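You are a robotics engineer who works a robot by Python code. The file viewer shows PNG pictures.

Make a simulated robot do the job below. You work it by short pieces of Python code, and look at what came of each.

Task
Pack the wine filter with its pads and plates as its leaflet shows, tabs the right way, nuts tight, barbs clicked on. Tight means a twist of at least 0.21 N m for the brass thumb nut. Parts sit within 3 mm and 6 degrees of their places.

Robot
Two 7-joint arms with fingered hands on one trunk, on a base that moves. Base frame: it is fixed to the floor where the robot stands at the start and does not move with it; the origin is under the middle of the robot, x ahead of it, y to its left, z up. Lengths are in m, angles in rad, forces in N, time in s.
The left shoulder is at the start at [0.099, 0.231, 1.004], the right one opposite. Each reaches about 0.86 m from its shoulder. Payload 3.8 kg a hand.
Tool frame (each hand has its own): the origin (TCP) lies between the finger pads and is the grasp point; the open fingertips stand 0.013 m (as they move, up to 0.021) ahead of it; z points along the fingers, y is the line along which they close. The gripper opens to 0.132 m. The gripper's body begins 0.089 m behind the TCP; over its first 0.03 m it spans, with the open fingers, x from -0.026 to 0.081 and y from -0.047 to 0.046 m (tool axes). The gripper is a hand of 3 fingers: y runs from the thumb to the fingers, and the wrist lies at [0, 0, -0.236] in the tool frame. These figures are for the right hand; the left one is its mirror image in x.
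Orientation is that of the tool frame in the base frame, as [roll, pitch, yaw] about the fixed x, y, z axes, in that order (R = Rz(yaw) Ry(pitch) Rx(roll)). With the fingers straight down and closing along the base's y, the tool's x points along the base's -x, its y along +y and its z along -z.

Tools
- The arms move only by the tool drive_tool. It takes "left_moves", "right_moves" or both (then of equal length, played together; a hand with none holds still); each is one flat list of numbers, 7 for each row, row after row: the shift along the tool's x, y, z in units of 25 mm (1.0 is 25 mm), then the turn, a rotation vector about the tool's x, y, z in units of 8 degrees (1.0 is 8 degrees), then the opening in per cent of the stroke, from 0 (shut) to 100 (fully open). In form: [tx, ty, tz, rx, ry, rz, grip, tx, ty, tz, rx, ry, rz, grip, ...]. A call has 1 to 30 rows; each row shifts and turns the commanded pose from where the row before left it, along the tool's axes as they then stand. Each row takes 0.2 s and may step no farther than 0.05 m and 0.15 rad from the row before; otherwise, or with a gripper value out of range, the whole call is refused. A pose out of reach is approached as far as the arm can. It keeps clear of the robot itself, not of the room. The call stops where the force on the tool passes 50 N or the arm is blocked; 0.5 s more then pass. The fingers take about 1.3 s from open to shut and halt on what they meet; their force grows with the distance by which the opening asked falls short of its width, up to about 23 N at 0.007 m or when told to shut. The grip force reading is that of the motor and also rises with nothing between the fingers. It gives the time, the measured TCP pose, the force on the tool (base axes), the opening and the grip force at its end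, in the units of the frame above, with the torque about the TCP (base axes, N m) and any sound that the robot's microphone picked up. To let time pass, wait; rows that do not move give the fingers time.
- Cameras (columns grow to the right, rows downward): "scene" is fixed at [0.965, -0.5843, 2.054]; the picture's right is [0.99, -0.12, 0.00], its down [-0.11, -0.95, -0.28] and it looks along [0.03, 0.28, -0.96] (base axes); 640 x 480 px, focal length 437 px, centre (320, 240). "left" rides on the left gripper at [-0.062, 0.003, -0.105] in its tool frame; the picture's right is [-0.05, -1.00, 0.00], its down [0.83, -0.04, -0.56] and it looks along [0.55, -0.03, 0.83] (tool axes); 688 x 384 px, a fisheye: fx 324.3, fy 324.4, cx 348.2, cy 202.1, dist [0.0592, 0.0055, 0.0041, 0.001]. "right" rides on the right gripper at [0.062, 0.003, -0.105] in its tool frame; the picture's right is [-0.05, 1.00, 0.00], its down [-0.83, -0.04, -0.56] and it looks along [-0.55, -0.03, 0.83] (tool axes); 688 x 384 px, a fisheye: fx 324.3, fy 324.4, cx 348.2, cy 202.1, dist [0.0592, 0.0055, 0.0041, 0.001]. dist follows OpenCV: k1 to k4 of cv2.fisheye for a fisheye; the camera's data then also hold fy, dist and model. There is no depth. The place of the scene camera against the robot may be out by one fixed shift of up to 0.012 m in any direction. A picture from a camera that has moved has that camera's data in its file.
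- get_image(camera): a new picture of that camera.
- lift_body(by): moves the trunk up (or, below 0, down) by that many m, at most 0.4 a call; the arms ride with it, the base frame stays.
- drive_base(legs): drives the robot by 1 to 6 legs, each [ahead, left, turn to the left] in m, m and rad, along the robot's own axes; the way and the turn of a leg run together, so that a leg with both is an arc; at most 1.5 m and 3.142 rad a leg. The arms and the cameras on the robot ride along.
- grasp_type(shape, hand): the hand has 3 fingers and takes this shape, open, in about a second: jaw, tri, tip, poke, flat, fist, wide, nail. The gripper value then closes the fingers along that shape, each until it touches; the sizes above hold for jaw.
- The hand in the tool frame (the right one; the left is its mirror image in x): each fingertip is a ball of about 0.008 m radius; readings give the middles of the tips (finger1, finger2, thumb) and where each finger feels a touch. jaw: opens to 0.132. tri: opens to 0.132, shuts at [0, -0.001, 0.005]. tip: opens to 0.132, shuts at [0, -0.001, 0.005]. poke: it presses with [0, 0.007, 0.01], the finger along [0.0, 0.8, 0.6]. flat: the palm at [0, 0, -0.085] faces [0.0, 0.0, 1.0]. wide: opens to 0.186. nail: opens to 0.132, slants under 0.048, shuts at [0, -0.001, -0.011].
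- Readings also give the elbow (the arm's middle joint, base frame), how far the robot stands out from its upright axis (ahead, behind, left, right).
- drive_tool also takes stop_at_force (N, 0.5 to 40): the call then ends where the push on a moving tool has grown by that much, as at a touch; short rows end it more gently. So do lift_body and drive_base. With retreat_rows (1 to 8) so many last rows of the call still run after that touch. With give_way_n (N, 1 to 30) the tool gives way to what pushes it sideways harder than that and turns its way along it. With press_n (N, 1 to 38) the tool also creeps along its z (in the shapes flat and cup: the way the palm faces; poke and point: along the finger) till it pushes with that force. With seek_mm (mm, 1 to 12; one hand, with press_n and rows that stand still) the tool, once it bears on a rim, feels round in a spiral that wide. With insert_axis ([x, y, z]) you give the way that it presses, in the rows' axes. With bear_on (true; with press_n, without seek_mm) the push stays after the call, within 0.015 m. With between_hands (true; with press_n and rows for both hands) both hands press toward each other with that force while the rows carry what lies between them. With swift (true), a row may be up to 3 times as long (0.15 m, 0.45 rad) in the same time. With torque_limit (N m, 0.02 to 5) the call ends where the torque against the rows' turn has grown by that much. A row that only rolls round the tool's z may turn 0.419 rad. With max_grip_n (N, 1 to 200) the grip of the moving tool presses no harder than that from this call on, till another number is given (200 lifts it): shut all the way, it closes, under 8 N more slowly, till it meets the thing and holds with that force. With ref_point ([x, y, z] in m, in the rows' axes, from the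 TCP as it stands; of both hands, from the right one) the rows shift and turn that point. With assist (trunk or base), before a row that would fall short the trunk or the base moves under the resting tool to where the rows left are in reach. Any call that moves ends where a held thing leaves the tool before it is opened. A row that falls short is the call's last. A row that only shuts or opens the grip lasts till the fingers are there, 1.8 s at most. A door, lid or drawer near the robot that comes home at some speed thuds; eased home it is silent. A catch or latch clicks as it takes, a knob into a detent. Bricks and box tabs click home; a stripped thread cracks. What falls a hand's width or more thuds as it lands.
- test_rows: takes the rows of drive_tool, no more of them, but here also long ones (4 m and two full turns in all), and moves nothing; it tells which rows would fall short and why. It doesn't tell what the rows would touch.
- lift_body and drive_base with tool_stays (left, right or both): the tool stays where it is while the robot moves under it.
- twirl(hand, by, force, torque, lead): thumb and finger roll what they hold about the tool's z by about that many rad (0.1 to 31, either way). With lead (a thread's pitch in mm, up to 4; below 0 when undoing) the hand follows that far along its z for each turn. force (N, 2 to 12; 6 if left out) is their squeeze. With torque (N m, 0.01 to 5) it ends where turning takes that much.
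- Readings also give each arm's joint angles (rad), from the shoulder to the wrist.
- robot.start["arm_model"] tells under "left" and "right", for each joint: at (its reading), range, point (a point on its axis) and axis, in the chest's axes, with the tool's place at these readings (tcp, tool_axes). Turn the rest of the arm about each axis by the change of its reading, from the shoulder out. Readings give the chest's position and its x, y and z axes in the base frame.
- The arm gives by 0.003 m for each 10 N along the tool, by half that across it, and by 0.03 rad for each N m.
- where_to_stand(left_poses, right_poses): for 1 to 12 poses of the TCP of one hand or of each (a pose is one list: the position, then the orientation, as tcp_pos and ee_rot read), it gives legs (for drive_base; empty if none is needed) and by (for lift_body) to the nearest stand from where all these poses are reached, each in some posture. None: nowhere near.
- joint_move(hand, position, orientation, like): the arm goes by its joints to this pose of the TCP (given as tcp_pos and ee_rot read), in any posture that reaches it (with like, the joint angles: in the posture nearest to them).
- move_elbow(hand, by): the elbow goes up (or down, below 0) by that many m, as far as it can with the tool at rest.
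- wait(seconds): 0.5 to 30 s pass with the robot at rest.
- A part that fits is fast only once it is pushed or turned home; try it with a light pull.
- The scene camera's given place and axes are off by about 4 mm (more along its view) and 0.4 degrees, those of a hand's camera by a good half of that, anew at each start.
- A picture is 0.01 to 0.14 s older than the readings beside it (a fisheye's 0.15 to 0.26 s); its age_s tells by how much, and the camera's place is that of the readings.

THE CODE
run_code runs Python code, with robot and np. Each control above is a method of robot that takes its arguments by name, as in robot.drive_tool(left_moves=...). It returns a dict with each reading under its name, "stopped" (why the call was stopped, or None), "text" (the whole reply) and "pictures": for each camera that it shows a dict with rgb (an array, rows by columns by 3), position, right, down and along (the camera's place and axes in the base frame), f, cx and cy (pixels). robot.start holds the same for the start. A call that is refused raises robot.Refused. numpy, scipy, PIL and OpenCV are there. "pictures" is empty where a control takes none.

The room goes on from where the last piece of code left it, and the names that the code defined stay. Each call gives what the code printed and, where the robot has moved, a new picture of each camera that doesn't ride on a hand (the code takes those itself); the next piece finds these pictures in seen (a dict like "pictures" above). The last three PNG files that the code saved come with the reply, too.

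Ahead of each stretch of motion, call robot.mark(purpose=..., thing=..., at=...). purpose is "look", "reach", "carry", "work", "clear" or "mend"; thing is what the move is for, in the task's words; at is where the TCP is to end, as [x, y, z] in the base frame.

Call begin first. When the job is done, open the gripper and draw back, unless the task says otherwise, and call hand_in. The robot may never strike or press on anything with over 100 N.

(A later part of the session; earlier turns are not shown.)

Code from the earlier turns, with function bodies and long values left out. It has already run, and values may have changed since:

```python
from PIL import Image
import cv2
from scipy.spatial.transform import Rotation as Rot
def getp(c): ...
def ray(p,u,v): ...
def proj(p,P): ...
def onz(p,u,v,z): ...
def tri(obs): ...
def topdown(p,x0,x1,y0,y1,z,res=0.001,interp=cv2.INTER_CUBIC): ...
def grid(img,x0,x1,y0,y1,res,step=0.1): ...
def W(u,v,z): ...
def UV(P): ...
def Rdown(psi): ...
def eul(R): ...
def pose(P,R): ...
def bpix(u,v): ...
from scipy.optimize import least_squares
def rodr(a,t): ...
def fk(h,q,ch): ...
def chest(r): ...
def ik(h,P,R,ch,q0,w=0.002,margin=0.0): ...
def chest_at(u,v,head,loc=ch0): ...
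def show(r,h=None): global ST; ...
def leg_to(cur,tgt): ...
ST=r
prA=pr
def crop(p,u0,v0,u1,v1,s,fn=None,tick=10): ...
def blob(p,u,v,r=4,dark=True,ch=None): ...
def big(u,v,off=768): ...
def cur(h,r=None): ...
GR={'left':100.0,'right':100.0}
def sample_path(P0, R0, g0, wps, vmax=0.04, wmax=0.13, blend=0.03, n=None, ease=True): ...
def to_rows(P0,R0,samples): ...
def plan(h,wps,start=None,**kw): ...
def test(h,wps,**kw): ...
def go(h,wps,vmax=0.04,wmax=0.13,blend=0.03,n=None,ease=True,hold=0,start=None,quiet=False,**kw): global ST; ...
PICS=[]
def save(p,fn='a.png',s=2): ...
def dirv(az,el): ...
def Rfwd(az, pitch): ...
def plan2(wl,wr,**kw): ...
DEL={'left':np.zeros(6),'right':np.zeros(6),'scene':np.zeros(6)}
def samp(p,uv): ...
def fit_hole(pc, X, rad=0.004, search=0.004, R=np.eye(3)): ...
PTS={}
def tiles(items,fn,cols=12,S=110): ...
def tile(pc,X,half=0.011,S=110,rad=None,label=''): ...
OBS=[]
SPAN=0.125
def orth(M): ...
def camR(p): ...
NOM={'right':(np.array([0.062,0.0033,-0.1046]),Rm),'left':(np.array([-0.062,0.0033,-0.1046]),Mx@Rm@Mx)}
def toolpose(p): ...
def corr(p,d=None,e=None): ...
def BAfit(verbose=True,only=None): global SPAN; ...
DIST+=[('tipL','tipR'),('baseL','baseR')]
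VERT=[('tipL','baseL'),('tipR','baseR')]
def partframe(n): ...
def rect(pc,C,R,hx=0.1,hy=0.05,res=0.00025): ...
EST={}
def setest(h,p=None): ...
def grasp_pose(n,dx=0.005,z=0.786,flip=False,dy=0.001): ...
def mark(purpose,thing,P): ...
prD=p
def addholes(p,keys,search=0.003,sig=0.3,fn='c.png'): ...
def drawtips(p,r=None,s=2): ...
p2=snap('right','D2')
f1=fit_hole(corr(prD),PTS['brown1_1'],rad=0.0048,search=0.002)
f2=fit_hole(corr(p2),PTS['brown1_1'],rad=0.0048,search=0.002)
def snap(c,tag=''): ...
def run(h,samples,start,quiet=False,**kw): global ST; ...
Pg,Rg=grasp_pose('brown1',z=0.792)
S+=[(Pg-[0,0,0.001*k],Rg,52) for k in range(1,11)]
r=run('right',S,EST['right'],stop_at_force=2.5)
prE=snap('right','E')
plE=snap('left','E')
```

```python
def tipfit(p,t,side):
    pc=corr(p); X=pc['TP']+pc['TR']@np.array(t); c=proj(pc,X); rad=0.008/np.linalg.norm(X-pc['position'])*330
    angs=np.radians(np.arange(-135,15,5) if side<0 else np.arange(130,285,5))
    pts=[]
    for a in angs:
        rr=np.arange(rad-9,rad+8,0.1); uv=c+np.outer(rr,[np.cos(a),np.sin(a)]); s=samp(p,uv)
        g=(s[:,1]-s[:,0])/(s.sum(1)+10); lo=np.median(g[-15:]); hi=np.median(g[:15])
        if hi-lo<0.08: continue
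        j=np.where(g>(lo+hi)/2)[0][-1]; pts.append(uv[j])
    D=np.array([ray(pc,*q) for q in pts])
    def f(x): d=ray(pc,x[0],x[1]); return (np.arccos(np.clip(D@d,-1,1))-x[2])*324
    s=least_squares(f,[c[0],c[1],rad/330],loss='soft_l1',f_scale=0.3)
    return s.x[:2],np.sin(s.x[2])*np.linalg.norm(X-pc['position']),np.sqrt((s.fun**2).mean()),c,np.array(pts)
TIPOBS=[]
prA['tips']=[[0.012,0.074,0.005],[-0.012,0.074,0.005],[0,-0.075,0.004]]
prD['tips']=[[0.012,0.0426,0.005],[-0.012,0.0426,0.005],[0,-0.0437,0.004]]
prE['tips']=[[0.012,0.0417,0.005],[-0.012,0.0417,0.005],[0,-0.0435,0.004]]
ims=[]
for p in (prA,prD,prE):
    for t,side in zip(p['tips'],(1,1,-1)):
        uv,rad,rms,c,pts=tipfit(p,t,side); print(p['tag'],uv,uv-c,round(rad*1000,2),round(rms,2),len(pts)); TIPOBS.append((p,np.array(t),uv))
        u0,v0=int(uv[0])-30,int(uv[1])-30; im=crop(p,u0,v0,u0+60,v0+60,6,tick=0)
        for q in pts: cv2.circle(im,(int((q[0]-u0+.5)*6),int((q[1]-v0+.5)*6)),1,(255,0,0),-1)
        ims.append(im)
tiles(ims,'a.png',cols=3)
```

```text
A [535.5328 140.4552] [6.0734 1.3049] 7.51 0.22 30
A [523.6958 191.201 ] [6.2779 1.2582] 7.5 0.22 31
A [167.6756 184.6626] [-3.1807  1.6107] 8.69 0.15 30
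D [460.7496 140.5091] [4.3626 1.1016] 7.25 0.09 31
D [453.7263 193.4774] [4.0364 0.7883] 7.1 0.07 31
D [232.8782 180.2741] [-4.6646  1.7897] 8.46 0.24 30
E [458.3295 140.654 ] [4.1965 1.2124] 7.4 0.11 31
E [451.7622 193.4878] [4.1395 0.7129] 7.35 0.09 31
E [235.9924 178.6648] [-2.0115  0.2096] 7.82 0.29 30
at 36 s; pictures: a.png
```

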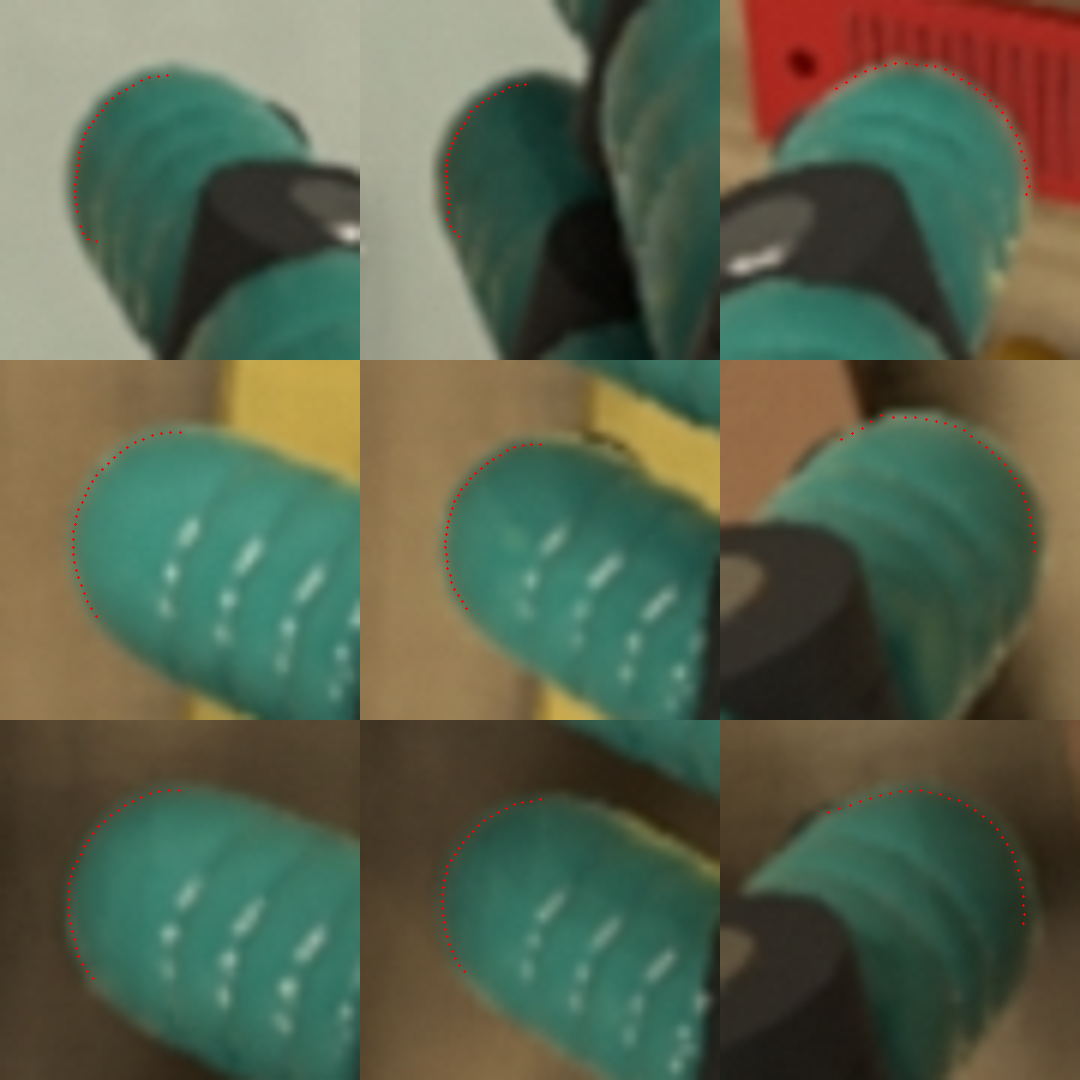

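```python
def toolcam(c,d=None):
    d=DEL[c] if d is None else d; t,Rn=NOM[c]; R=Rn@Rot.from_rotvec(d[3:]).as_matrix()
    return dict(position=t+Rn@d[:3],right=R[:,0],down=R[:,1],along=R[:,2],f=324.3,fy=324.4,cx=348.2,cy=202.1,dist=np.array([0.0592,0.0055,0.0041,0.001]),model='fisheye')
def BAfit(verbose=True,only=None,quiet=False):
    global SPAN
    keys=sorted({o[1] for o in OBS}); idx={k:i for i,k in enumerate(keys)}
    pics=[]
    for o in OBS:
        if not any(o[0] is q for q in pics): pics.append(o[0])
    grp=[(p,[o for o in OBS if o[0] is p]) for p in pics]
    grp=[(p,np.array([idx[o[1]] for o in g]),np.array([o[2] for o in g]),np.array([o[3] for o in g]),g) for p,g in grp]
    cams=['right','left','scene']; sig={'right':[.002,.002,.004]+[.004]*3,'left':[.002,.002,.004]+[.004]*3,'scene':[.008,.008,.01]+[.005]*3}
    nP=len(keys)*3
    x0=np.r_[np.concatenate([DEL[c] for c in cams]),SPAN,np.concatenate([PTS[k] for k in keys]),np.concatenate([p.get('e',np.zeros(6)) for p in pics])]
    TT=np.array([t[1] for t in TIPOBS]); TU=np.array([t[2] for t in TIPOBS])
    def f(x):
        X=x[19:19+nP].reshape(-1,3); E=x[19+nP:].reshape(-1,6); res=[]
        for (p,ii,uv,s,g),e in zip(grp,E):
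            j=cams.index(p['cam']); res.append(((proj(corr(p,x[6*j:6*j+6],e),X[ii])-uv)/s[:,None]).ravel())
        res.append((E/np.array([.0006]*3+[.0011]*3)).ravel())
        res.append(((proj(toolcam('right',x[:6]),TT)-TU)/2.0).ravel())
        res.append([(x[18]-0.124)/0.0002])
        for j,c in enumerate(cams): res.append(x[6*j:6*j+6]/sig[c])
        for a,b in DIST:
            if a in idx and b in idx:
                d=X[idx[a]]-X[idx[b]]; res.append([(np.linalg.norm(d)-x[18])/0.0001,d[2]/(0.01 if a.startswith('brown2') else 0.0003)])
        for a,b in VERT:
            if a in idx and b in idx: res.append((X[idx[a]]-X[idx[b]])[:2]/0.00015)
        res.append(((X-x0[19:19+nP].reshape(-1,3))/0.1).ravel())
        return np.concatenate(res)
    s=least_squares(f,x0,loss='soft_l1',f_scale=2.0,x_scale=0.001,max_nfev=30)
    x=s.x; sd=np.sqrt(np.diag(np.linalg.pinv(s.jac.T@s.jac)))
    for j,c in enumerate(cams):
        DEL[c]=x[6*j:6*j+6]; print(c,np.round(DEL[c]*1000,2),'+-',np.round(sd[6*j:6*j+6]*1000,2))
    SPAN=x[18]; print('span',SPAN,sd[18])
    for k in keys: PTS[k]=x[19+3*idx[k]:22+3*idx[k]]
    for (p,ii,uv,sg,g),ee_ in zip(grp,x[19+nP:].reshape(-1,6)):
        p['e']=ee_
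        e=proj(corr(p),np.array([PTS[o[1]] for o in g]))-uv
        if not quiet: print(p['cam'],p['tag'],len(g),'rms',np.sqrt((e**2).mean()).round(2),np.round(ee_*1000,1),[(o[1],np.round(ee,1).tolist()) for o,ee in zip(g,e) if np.linalg.norm(ee)>3*o[3]])
    if verbose:
        for k in keys:
            if only is None or any(k.startswith(o) for o in only): print(k,PTS[k],np.round(sd[19+3*idx[k]:22+3*idx[k]]*1000,1))
BAfit()
setest('right',prE); P,R=EST['right']; print(P,[R.T@(PTS[k]-P) for k in('brown1_0','brown1_1')])
```

```text
right [ 0.51  1.01  3.03 -7.21 -0.86  2.02] +- [0.37 0.31 0.6  1.11 1.61 1.83]
left [-0.04  2.48  4.73 -0.33  0.28 -2.26] +- [1.17 1.14 1.26 2.46 2.4  2.08]
scene [-5.62  0.27 -5.89  1.48 -4.39  3.8 ] +- [4.72 4.7  3.25 3.45 3.67 2.39]
span 0.12391873575323806 0.0001698338219711927
right A 25 rms 0.2 [ 0.2  1.3 -0.   0.5  0.3 -0.6] []
right B 26 rms 0.21 [-0.3 -2.4  1.9  0.   0.  -1.4] []
right C 10 rms 0.11 [-0.7 -0.4  0.4  0.1  0.2  1.5] []
scene S 24 rms 0.1 [-0. -0. -0.  0.  0. -0.] []
left C 12 rms 0.27 [ 0.5  0.5  0.1 -0.2 -1.   1.5] []
left leaf 3 rms 0.42 [-0.  -0.8 -0.3 -0.5  0.6 -1.3] []
right D 9 rms 0.11 [-0.1  0.8 -0.8 -1.  -0.3  0.3] []
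right E 5 rms 0.15 [ 0.3  0.2 -0.5  0.6  0.4 -0. ] []
baseL [ 0.928  -0.1458  0.7813] [0.8 0.9 1.1]
baseR [ 1.0506 -0.128   0.7812] [0.8 0.8 1.1]
blue1_0 [ 1.5404 -0.2368  0.7799] [1.8 1.3 1.8]
blue1_1 [ 1.6592 -0.2721  0.7799] [1.9 1.3 1.8]
blue2_0 [ 1.5631 -0.5302  0.7804] [1.3 1.  1.1]
blue2_1 [ 1.5922 -0.4097  0.7804] [1.2 1.  1.1]
brown1_0 [ 1.1305 -0.3048  0.7818] [0.4 0.4 0.8]
brown1_1 [ 1.2494 -0.3398  0.7818] [0.5 0.4 0.8]
brown2_0 [ 1.1677 -0.4056  0.7834] [0.4 0.5 0.8]
brown2_1 [ 1.2863 -0.4406  0.7752] [0.5 0.5 0.8]
red1_0 [ 1.281  -0.2049  0.7805] [0.8 0.9 1.3]
red1_1 [ 1.3165 -0.0862  0.7806] [1.  1.  1.2]
red2_0 [ 1.3372 -0.2712  0.7798] [0.8 0.6 0.9]
red2_1 [ 1.4562 -0.3059  0.7798] [0.8 0.8 0.9]
red3_0 [ 1.3996 -0.383   0.78  ] [0.8 0.6 0.9]
red3_1 [ 1.5171 -0.4224  0.78  ] [0.9 0.9 0.9]
tipL [ 0.928  -0.1458  0.8918] [0.8 0.9 0.9]
tipR [ 1.0506 -0.128   0.8918] [0.8 0.8 0.9]
top_0 [ 1.1808 -0.1732  0.7825] [0.8 1.1 1.3]
top_1 [ 1.2231 -0.0567  0.7825] [1.2 1.1 1.4]
white1_0 [ 1.3815 -0.118   0.7826] [1.1 1.  1.1]
white1_1 [ 1.5004 -0.1531  0.7826] [1.2 1.2 1.1]
white2_0 [ 1.5121 -0.329   0.7825] [1.6 1.  1.7]
white2_1 [ 1.631  -0.3639  0.7825] [1.6 1.2 1.6]
yel1_0 [ 1.5596 -0.1698  0.7817] [1.9 1.4 1.8]
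yel1_1 [ 1.6785 -0.2046  0.7818] [2.  1.5 1.8]
yel2_0 [ 1.1577 -0.2249  0.7817] [0.5 0.6 1. ]
yel2_1 [ 1.2767 -0.2597  0.7818] [0.6 0.6 0.9]
[ 1.1849 -0.3191  0.783 ] [array([ 0.0562, -0.0013,  0.0011]), array([-0.0677, -0.0022,  0.0012])]
at 36 s; pictures: none, as the robot has not moved
```

```python
def rel(h,steps,quiet=False,**kw):
    # steps: list of (dx,dy,dz in tool axes m, grip) or (dx,dy,dz,rx,ry,rz rad,grip)
    global ST
    rows=[]
    for s in steps:
        s=list(s); 
        if len(s)==4: s=s[:3]+[0,0,0]+s[3:]
        rows+=[s[0]/0.025,s[1]/0.025,s[2]/0.025]+[a/np.radians(8) for a in s[3:6]]+[s[6]]
    r=robot.drive_tool(**{h+'_moves':[float(x) for x in rows]},**kw); ST=r; GR[h]=float(rows[-1])
    if not quiet: show(r,h)
    return r
r=rel('right',[(0,0,-0.0012,52),(0,0,0,0)],max_grip_n=10); print(r['right_fingertips'])
p=snap('right','G1'); save(p,'a.png')
def inhand(p,kind='pad',z=None,guess=None,fn=None):
    tc=toolcam(p['cam']); tc['rgb']=p['rgb']; out=[];T=[]
    rad={'pad':0.005,'plate':0.0045,'top':0.0045}[kind]
    z=z if z is not None else (0.003 if kind=='pad' else 0.004)
    for g in (guess or [(0.057,-0.001),(-0.067,-0.001)]):
        f=fit_hole(tc,[g[0],g[1],z],rad=rad,search=0.004); out.append(f)
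    if any(f is None for f in out): print('no fit',out); return None
    uv=[proj(tc,f[0]) for f in out]
    # depth from known span, level in the tool frame
    A,B=out[0][0],out[1][0]; c=tc['position']; k=0.124/np.linalg.norm(A-B)
    A2,B2=c+(A-c)*k,c+(B-c)*k
    print('holes in tool',A2*1000,B2*1000,'radii',[round(f[1]*k*1000,2) for f in out],'rms',[round(f[2],2) for f in out],[f[3] for f in out])
    return A2,B2,uv
inhand(p)
```

```text
stopped=None; clock=37.3; tcp_pos=[1.1851, -0.3187, 0.7839]; ee_rot=[3.138, 0.001, 2.863]; contact_force=[-0.2, 0.5, -0.5]; moment=[-0.01, 0.02, -0.01]; finger_gap=0.0509; grasp_force=10.6; joint angles=[1.785, 1.616, -1.48, 2.098, 1.597, -1.255, 1.239]
  extra: {'right_touch': [[0.0123, 0.0277, 0.0048], [-0.0107, 0.0274, 0.0054], [0.0001, -0.0277, 0.0045]], "right joints allow a turn about the tool's z of": [1.745, -4.189]}
[[0.0126, 0.0345, 0.0046], [-0.012, 0.0339, 0.0048], [-0.0006, -0.034, 0.0041]]
holes in tool [55.9733  0.4606  2.1686] [-68.0225  -0.5575   2.1686] radii [np.float64(4.97), np.float64(4.92)] rms [np.float64(0.05), np.float64(0.09)] [26, 36]
at 37 s; pictures: scene, a.png
```

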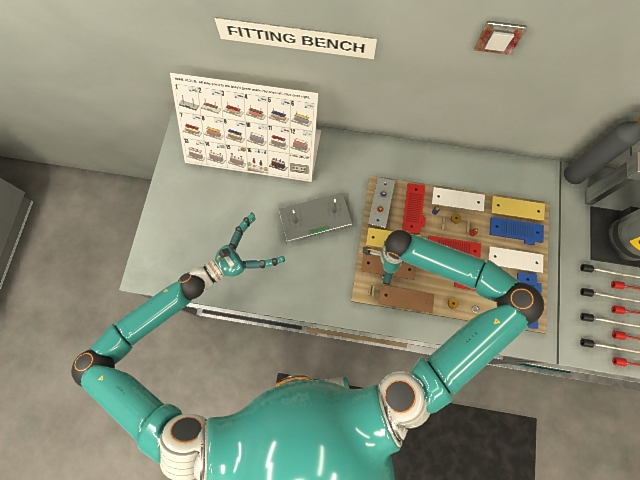

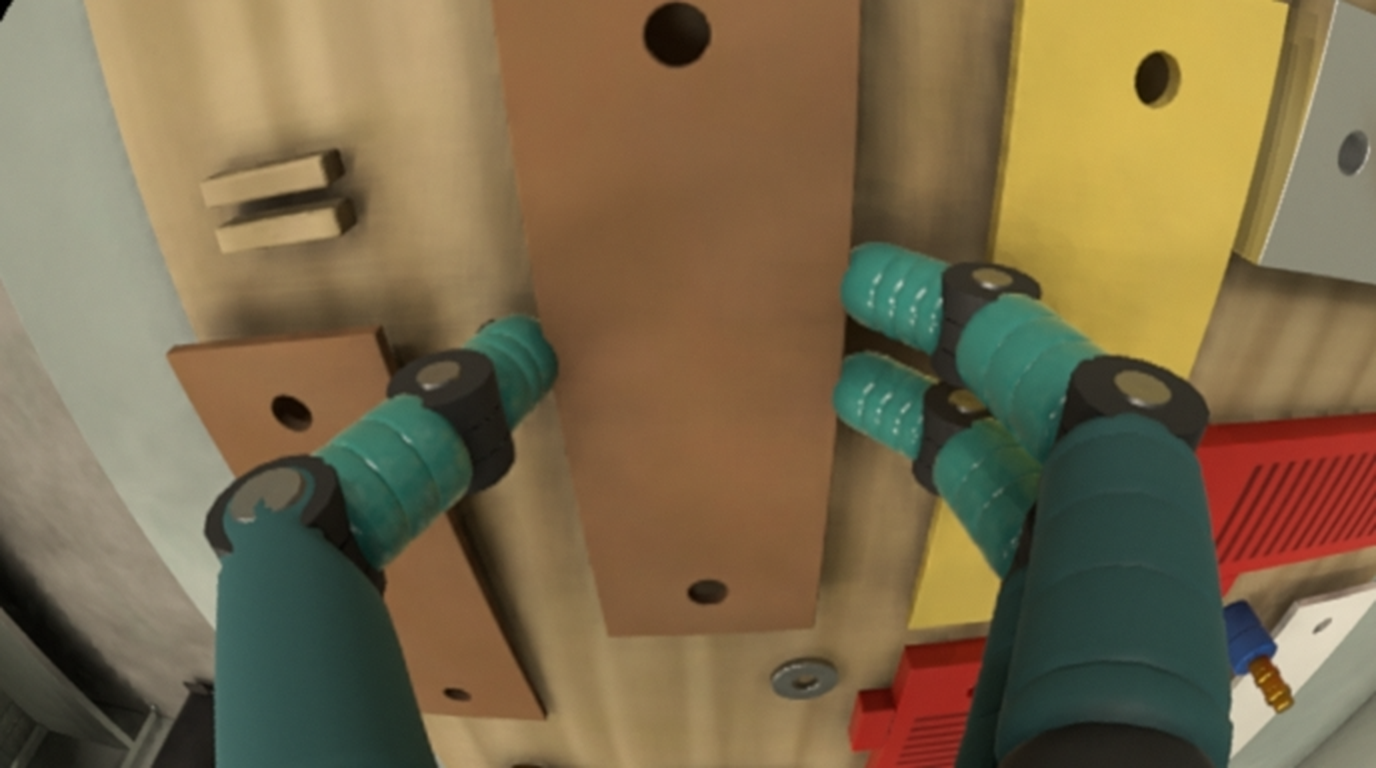

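```python
A_,B_,_=inhand(p); setest('right',p)
def place_pose(A,B,zb,L=None,Rr_=None):
    # tool pose (straight down) that puts holes A (near) and B (far) over the left and right rod; zb: height of the part's top face
    L=PTS['tipL'] if L is None else L; Rr_=PTS['tipR'] if Rr_ is None else Rr_
    R0=Rdown(0); d=R0@(B-A); psi=np.arctan2(*(Rr_-L)[1::-1])-np.arctan2(d[1],d[0]); R=Rdown(psi)
    P=(L+Rr_)/2-R@((A+B)/2); P[2]=zb+(A[2]+B[2])/2; return P,R
Pp,Rp=place_pose(A_,B_,0.892+0.004+0.012)
P0,R0=EST['right']
Pf=Pp-Rp[:,1]*0.046
wps=[(P0+[0,0,0.05],R0,0),(np.r_[(0.55*P0+0.45*Pf)[:2],0.915],Rdown(np.radians(-4)),0),(Pf,Rp,0)]
test('right',wps,start=EST['right'])
mark('carry','first brown pad',Pp)
go('right',wps,start=EST['right'],vmax=0.03,blend=0.04)
prF=snap('right','F'); plF=snap('left','F'); save(prF,'a.png'); save(plF,'b.png'); inhand(prF)
```

```text
holes in tool [55.9733  0.4606  2.1686] [-68.0225  -0.5575   2.1686] radii [np.float64(4.97), np.float64(4.92)] rms [np.float64(0.05), np.float64(0.09)] [26, 36]
10 rows: every row is in reach
right fingertips at the last pose, as now bent (base frame): [[0.974, -0.149, 0.904], [0.998, -0.145, 0.904], [0.996, -0.214, 0.906]]
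stopped=None; clock=40.2; tcp_pos=[0.9919, -0.181, 0.9099]; ee_rot=[-3.133, 0.001, -2.995]; contact_force=[0.2, -0.6, -0.9]; moment=[-0.01, -0.03, 0.01]; finger_gap=0.0509; grasp_force=10.8; joint angles=[2.11, 0.937, -1.358, 1.374, 1.749, -1.627, 0.829]
  extra: {'right_touch': [[0.0126, 0.0277, 0.0048], [-0.0114, 0.0283, 0.0048], [-0.0003, -0.0285, 0.0037]], "right joints allow a turn about the tool's z of": [2.094, -3.84]}
  rows 12 err mm [ 1.5  2.2 -0.3] deg [-0.48 -0.13 -0.35]
holes in tool [55.9871  0.0666  2.2666] [-68.01    -0.7906   2.2666] radii [np.float64(5.16), np.float64(5.0)] rms [np.float64(0.1), np.float64(0.17)] [26, 36]
at 40 s; pictures: scene, a.png, b.png
```

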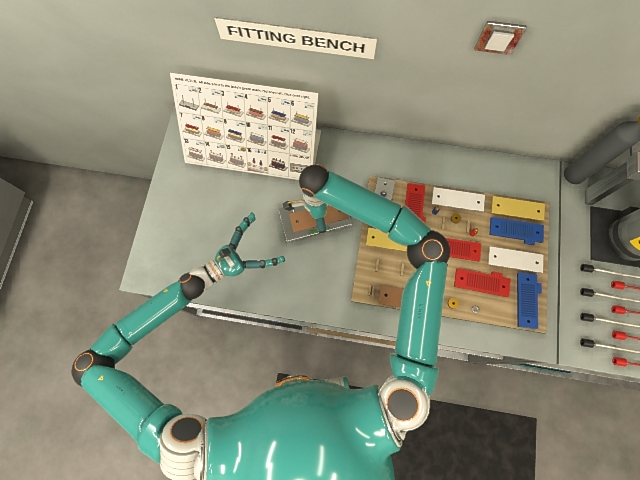

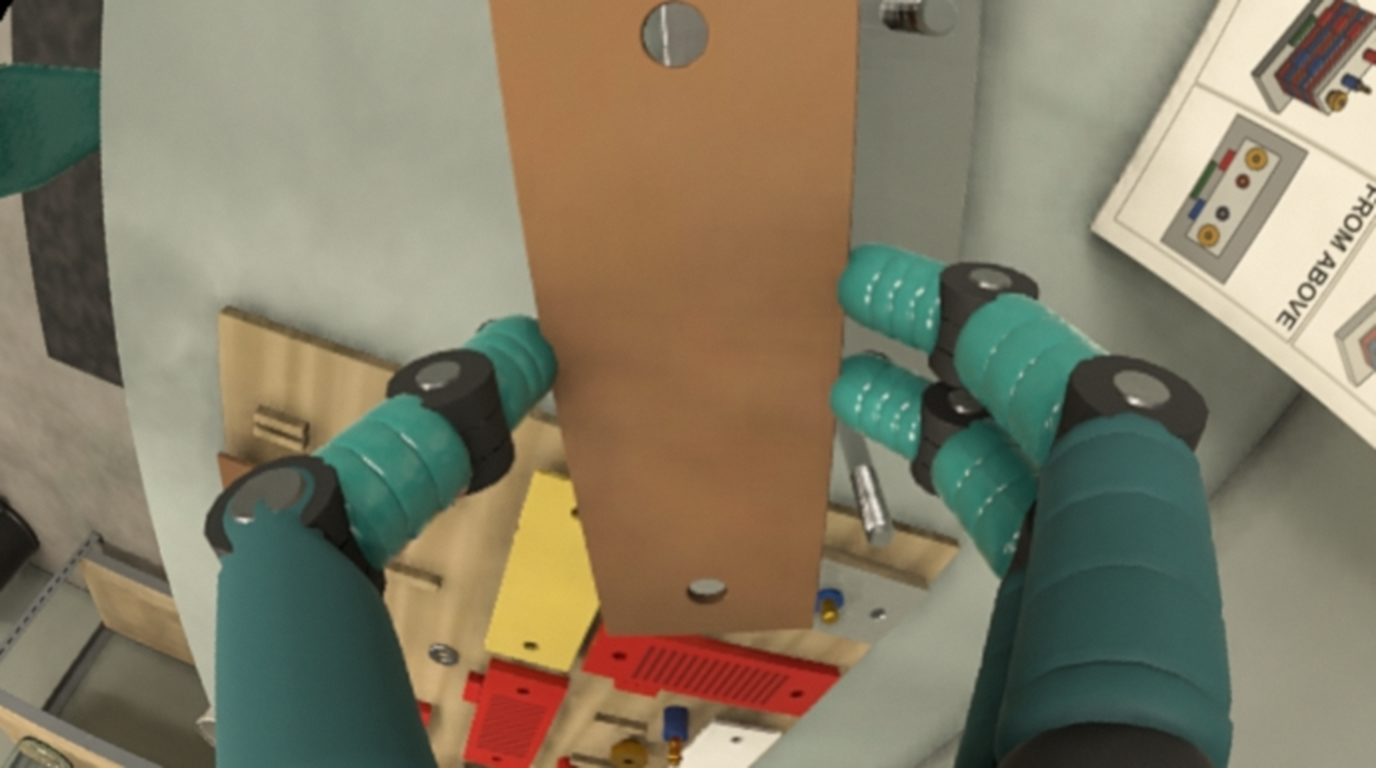

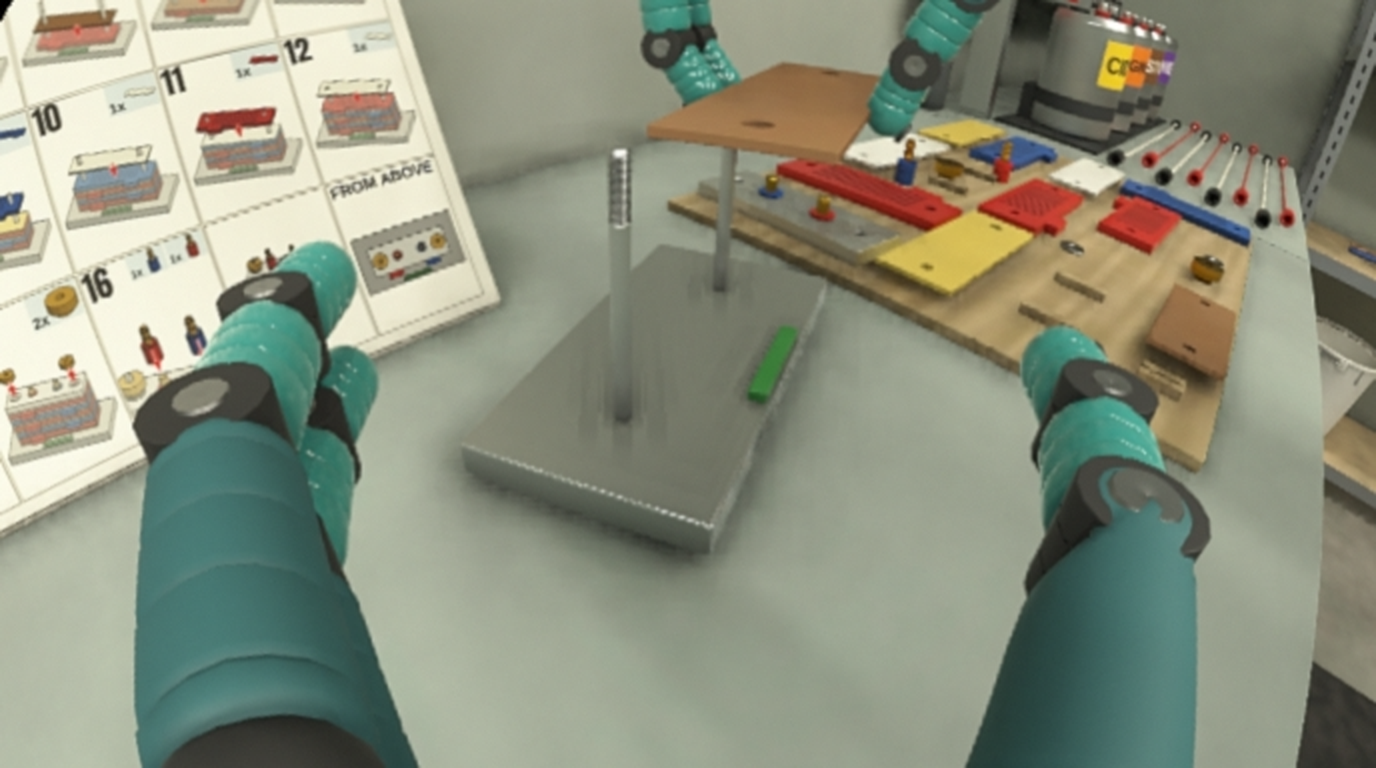

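```python
a=crop(prF,435,0,485,30,20,tick=5); b=crop(prF,415,245,465,280,20,tick=5)
Image.fromarray(np.vstack([a,b])).save('a.png')
crop(plF,295,20,455,100,9,'b.png')
pc=corr(prF); print(proj(pc,PTS['tipL']),proj(pc,PTS['tipR']), pc['TP'], prF['tcp'])
```

```text
[465.2955   7.4494] [436.8783 265.239 ] [ 0.9925 -0.1816  0.9099] [ 0.9919 -0.181   0.9099]
at 40 s; pictures: a.png, b.png
```

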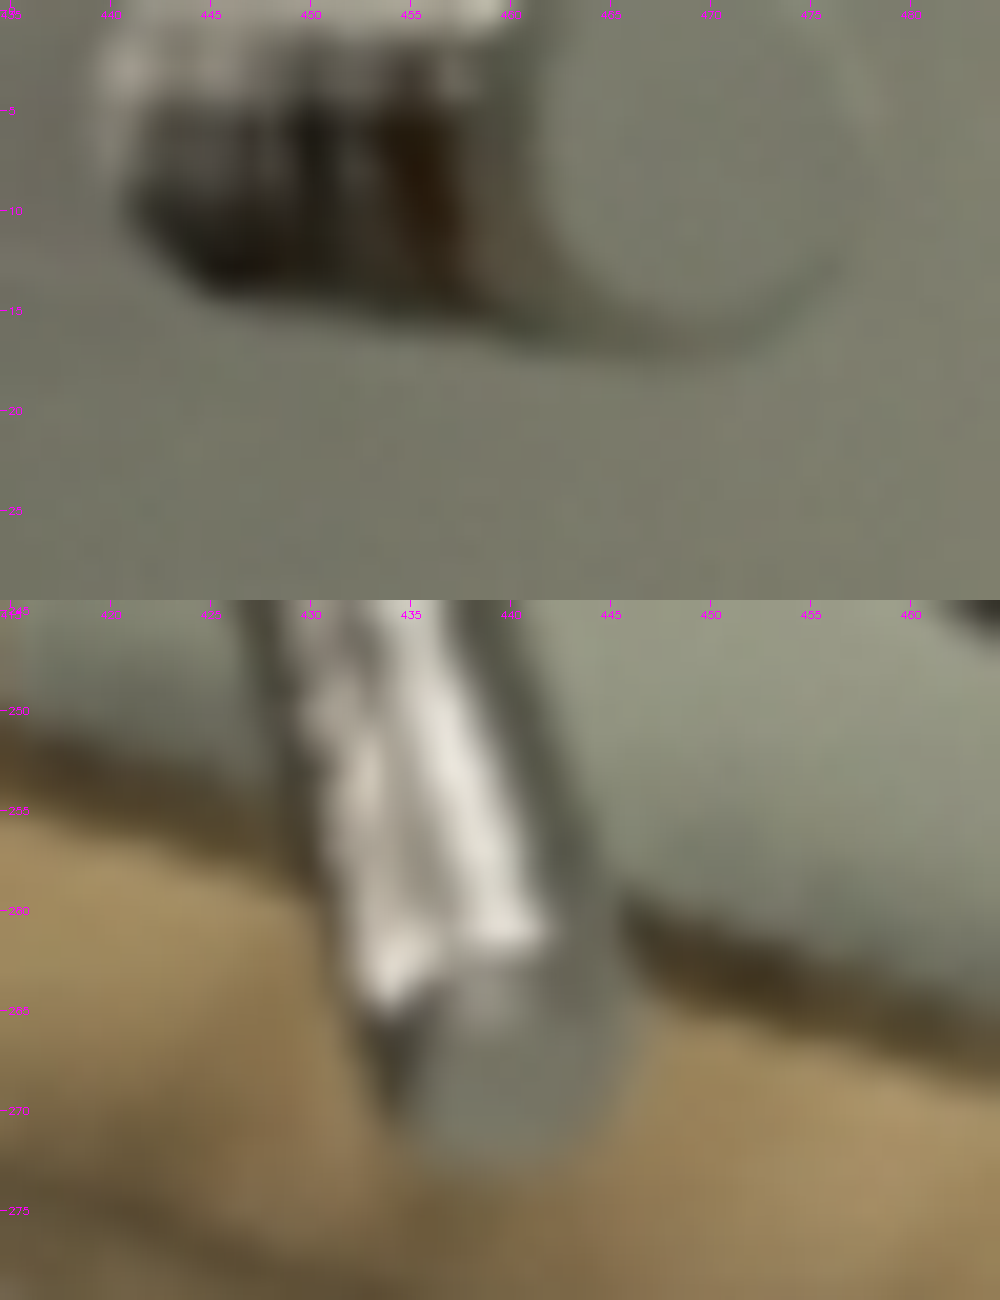

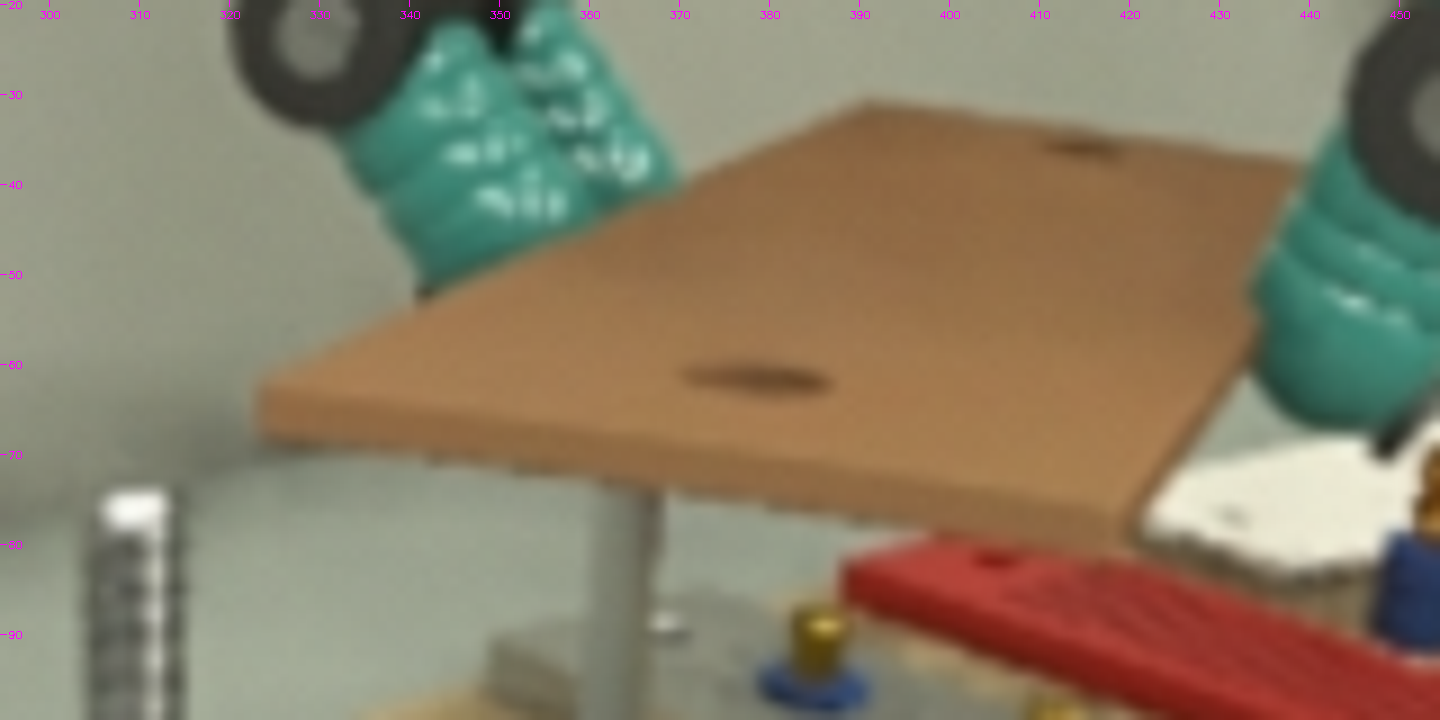

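```python
OBS.append((prF,'tipL',np.array([469.5,6.8]),0.4)); OBS.append((prF,'tipR',np.array([440.3,268.6]),0.4))
addholes(prF,['top_1','red1_0','red1_1','yel2_1','red2_0','red2_1','white1_0'],search=0.004,sig=0.4)
BAfit(only=['tip','base'])
pc=corr(prF); A_,B_,_=inhand(prF)
for k,uv in (('tipL',(469.5,6.8)),('tipR',(440.3,268.6))): print(k,pc['TR'].T@(PTS[k]-pc['TP']),proj(pc,PTS[k])-uv)
HA=pc['TP']+pc['TR']@A_; HB=pc['TP']+pc['TR']@B_
print(HA,HB,proj(corr(plF),HA),proj(corr(plF),HB),proj(corr(plF),PTS['tipL']))
```

```text
top_1 [1.2 1.8 0. ] 4.11 0.34 33
red1_0 [3.  1.3 0. ] 4.2 0.14 36
red1_1 [2.5 2.5 0. ] 4.2 0.26 36
yel2_1 [4.  0.1 0. ] 4.37 0.19 36
red2_0 [4.7 0.3 0. ] 4.18 0.23 36
red2_1 [ 6.6 -0.4  0. ] 4.14 0.49 32
white1_0 [4.1 2.1 0. ] 4.15 0.42 36
right [ 0.43  1.    3.04 -7.   -0.62  2.98] +- [0.34 0.3  0.6  1.04 1.34 1.61]
left [-0.09  1.72  4.04 -0.69 -0.72 -1.38] +- [0.99 1.02 1.18 2.38 2.18 1.95]
scene [-5.59  0.33 -6.63  1.82 -4.53  4.36] +- [4.71 4.71 3.19 3.44 3.65 2.14]
span 0.12394490094765284 0.00016023198037730968
right A 25 rms 0.23 [ 0.2  1.4  0.4  0.9  0.1 -0.4] []
right B 26 rms 0.25 [-0.3 -2.2  2.5  0.2  0.  -1.2] []
right C 10 rms 0.11 [-0.7 -0.3  0.5  0.1  0.2  1.7] []
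scene S 24 rms 0.1 [ 0.  0. -0.  0. -0. -0.] []
left C 12 rms 0.23 [ 0.4  0.4  0.1 -0.2 -0.9  1.3] []
left leaf 3 rms 0.48 [-0.  -0.7 -0.2 -0.5  0.6 -1.1] []
right D 9 rms 0.11 [-0.1  1.  -0.6 -1.2 -0.4  0.5] []
right E 5 rms 0.15 [ 0.3  0.4 -0.3  0.7  0.3  0.1] []
right F 9 rms 0.16 [ 0.2 -0.6 -1.7  0.3  0.7 -0.8] []
baseL [ 0.9279 -0.1456  0.7819] [0.6 0.7 1. ]
baseR [ 1.0505 -0.1275  0.7819] [0.6 0.6 1. ]
tipL [ 0.9279 -0.1457  0.8927] [0.6 0.6 0.8]
tipR [ 1.0505 -0.1275  0.8928] [0.6 0.6 0.8]
holes in tool [56.0088  0.0551  2.3033] [-67.9876  -0.8843   2.3033] radii [np.float64(5.16), np.float64(4.99)] rms [np.float64(0.1), np.float64(0.17)] [26, 36]
tipL [0.0588 0.0457 0.0151] [0.0336 0.1382]
tipR [-0.0651  0.0457  0.0151] [-0.1993 -0.2521]
[ 0.9373 -0.1903  0.9059] [ 1.0601 -0.1731  0.9059] [380.6106  63.365 ] [416.8575  36.257 ] [310.023   74.7848]
at 40 s; pictures: c.png
```

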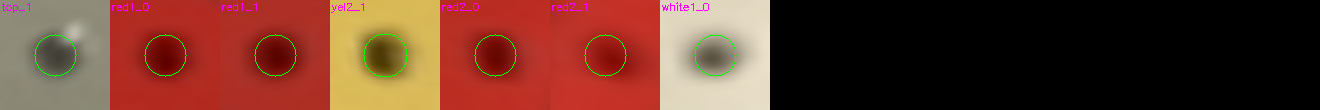

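```python
setest('right',prF)
Pp,Rp=place_pose(A_,B_,0.8928+0.004+0.005); CMD=(Pp,Rp)
go('right',[(Pp,Rp,0)],start=EST['right'],vmax=0.02)
prG=snap('right','G'); plG=snap('left','G')
a=crop(prG,310,0,370,45,14,tick=5); b=crop(prG,325,275,385,315,14,tick=5)
Image.fromarray(np.vstack([a,b])).save('a.png')
crop(plG,255,20,415,120,9,'b.png'); A_,B_,_=inhand(prG); pc=corr(prG); print(pc['TP']-Pp, Rot.from_matrix(pc['TR']@Rp.T).as_rotvec())
print(proj(pc,PTS['tipL']))
```

```text
stopped=None; clock=41.3; tcp_pos=[0.9816, -0.1352, 0.9059]; ee_rot=[-3.139, 0.0, -2.982]; contact_force=[-0.8, -0.6, 0.1]; moment=[-0.04, -0.02, 0.01]; finger_gap=0.0509; grasp_force=9.4; joint angles=[2.115, 0.801, -1.36, 1.089, 1.712, -1.641, 0.668]
  extra: {'right_touch': [[0.012, 0.0279, 0.0049], [-0.0112, 0.0283, 0.0055], [0.0, -0.0282, 0.0048]], "right joints allow a turn about the tool's z of": [2.269, -3.665]}
  rows 4 err mm [-1.6  1.9  1.8] deg [-0.15 -0.02  0.29]
holes in tool [55.9412 -0.0558  2.3968] [-68.0556  -0.9535   2.3968] radii [np.float64(5.11), np.float64(4.98)] rms [np.float64(0.09), np.float64(0.17)] [26, 36]
[-0.0011  0.0008  0.0018] [-0.0033 -0.0012  0.0039]
[335.8189  18.7161]
at 41 s; pictures: scene, a.png, b.png
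```

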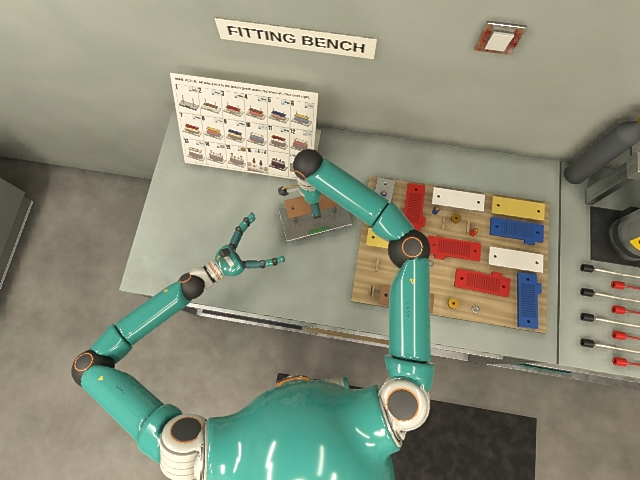

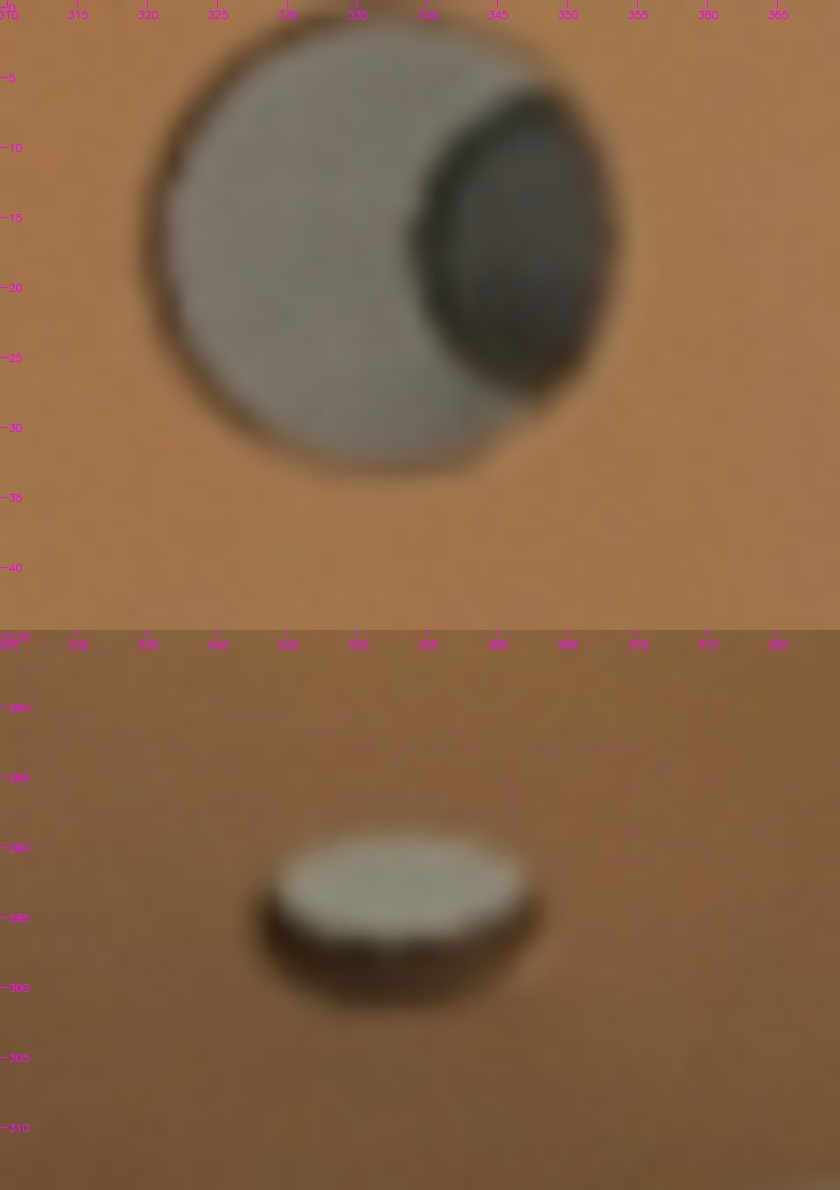

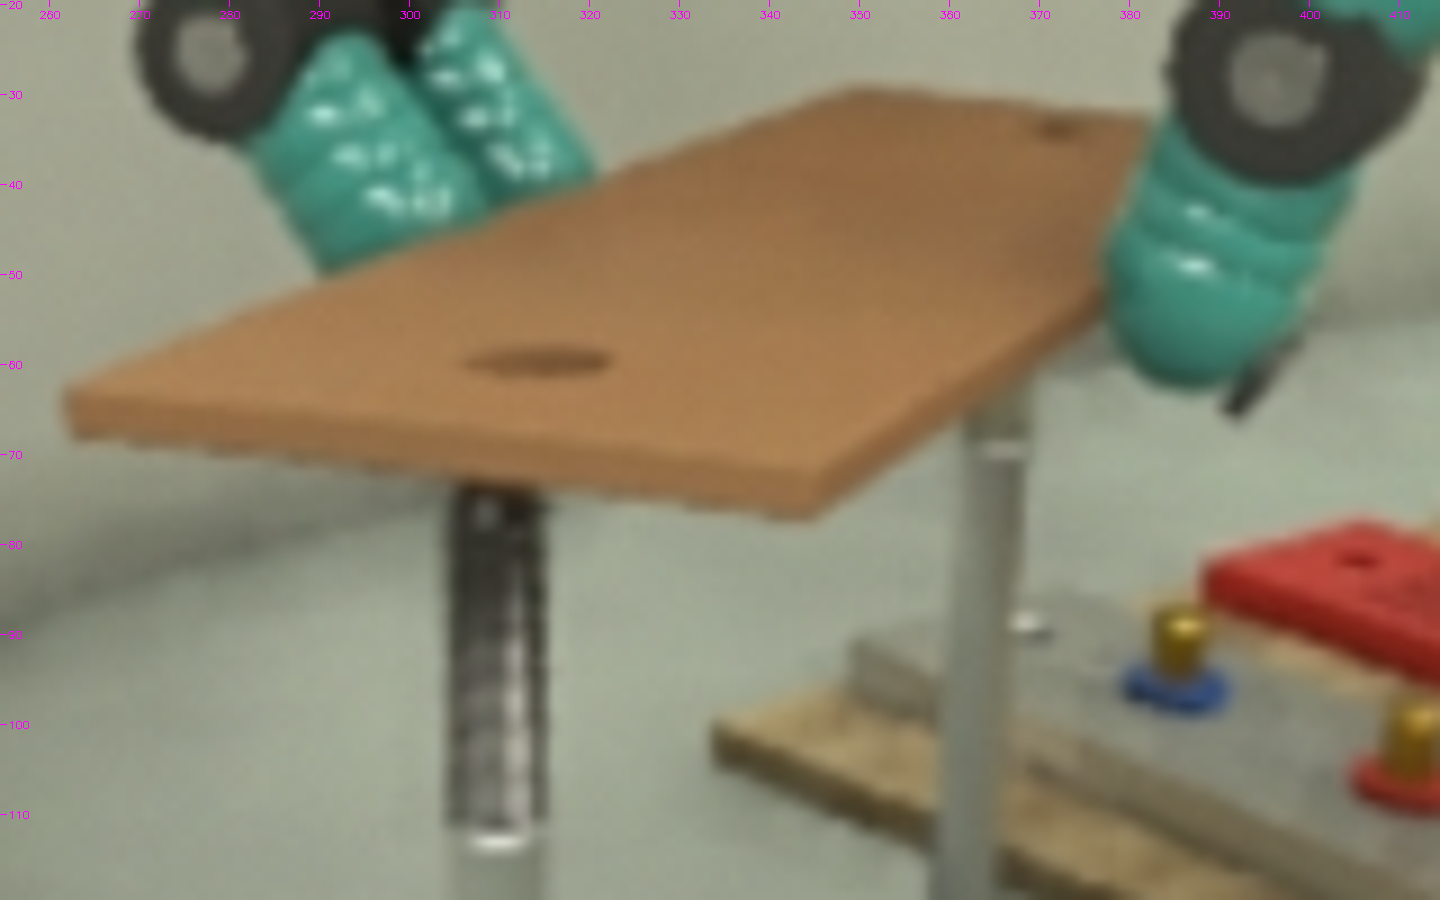

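```python
print(prG['age_s'],plG['age_s'])
r=robot.wait(seconds=0.5); show(r,'right')
prG2=snap('right','G2'); plG2=snap('left','G2')
a=crop(prG2,310,0,370,45,14,tick=5); b=crop(prG2,325,275,385,315,14,tick=5)
Image.fromarray(np.vstack([a,b])).save('a.png')
crop(plG2,255,20,415,120,9,'b.png'); pc=corr(prG2); print(pc['TP']-Pp, Rot.from_matrix(pc['TR']@Rp.T).as_rotvec(),prG2['position'],prG['position'])
print(proj(pc,PTS['tipL']))
```

```text
0.223 0.209
stopped=None; clock=41.8; tcp_pos=[0.982, -0.1352, 0.9062]; ee_rot=[3.141, 0.002, -2.986]; contact_force=[0.2, -0.7, 0.4]; moment=[-0.01, 0.01, -0.01]; finger_gap=0.0509; grasp_force=10.1; joint angles=[2.117, 0.805, -1.36, 1.094, 1.71, -1.639, 0.672]
  extra: {'left_mean force': [0.19, -0.13, 0.23], 'right_mean force': [0.22, -0.1, -0.25], 'right_touch': [[0.0118, 0.0281, 0.0052], [-0.0106, 0.028, 0.0047], [-0.0001, -0.0281, 0.0037]]}
[-0.001   0.0007  0.0016] [ 0.0008 -0.0024  0.0013] [ 0.9204 -0.144   1.0097] [ 0.9207 -0.1436  1.0105]
[335.4344  18.3861]
at 42 s; pictures: scene, a.png, b.png
```

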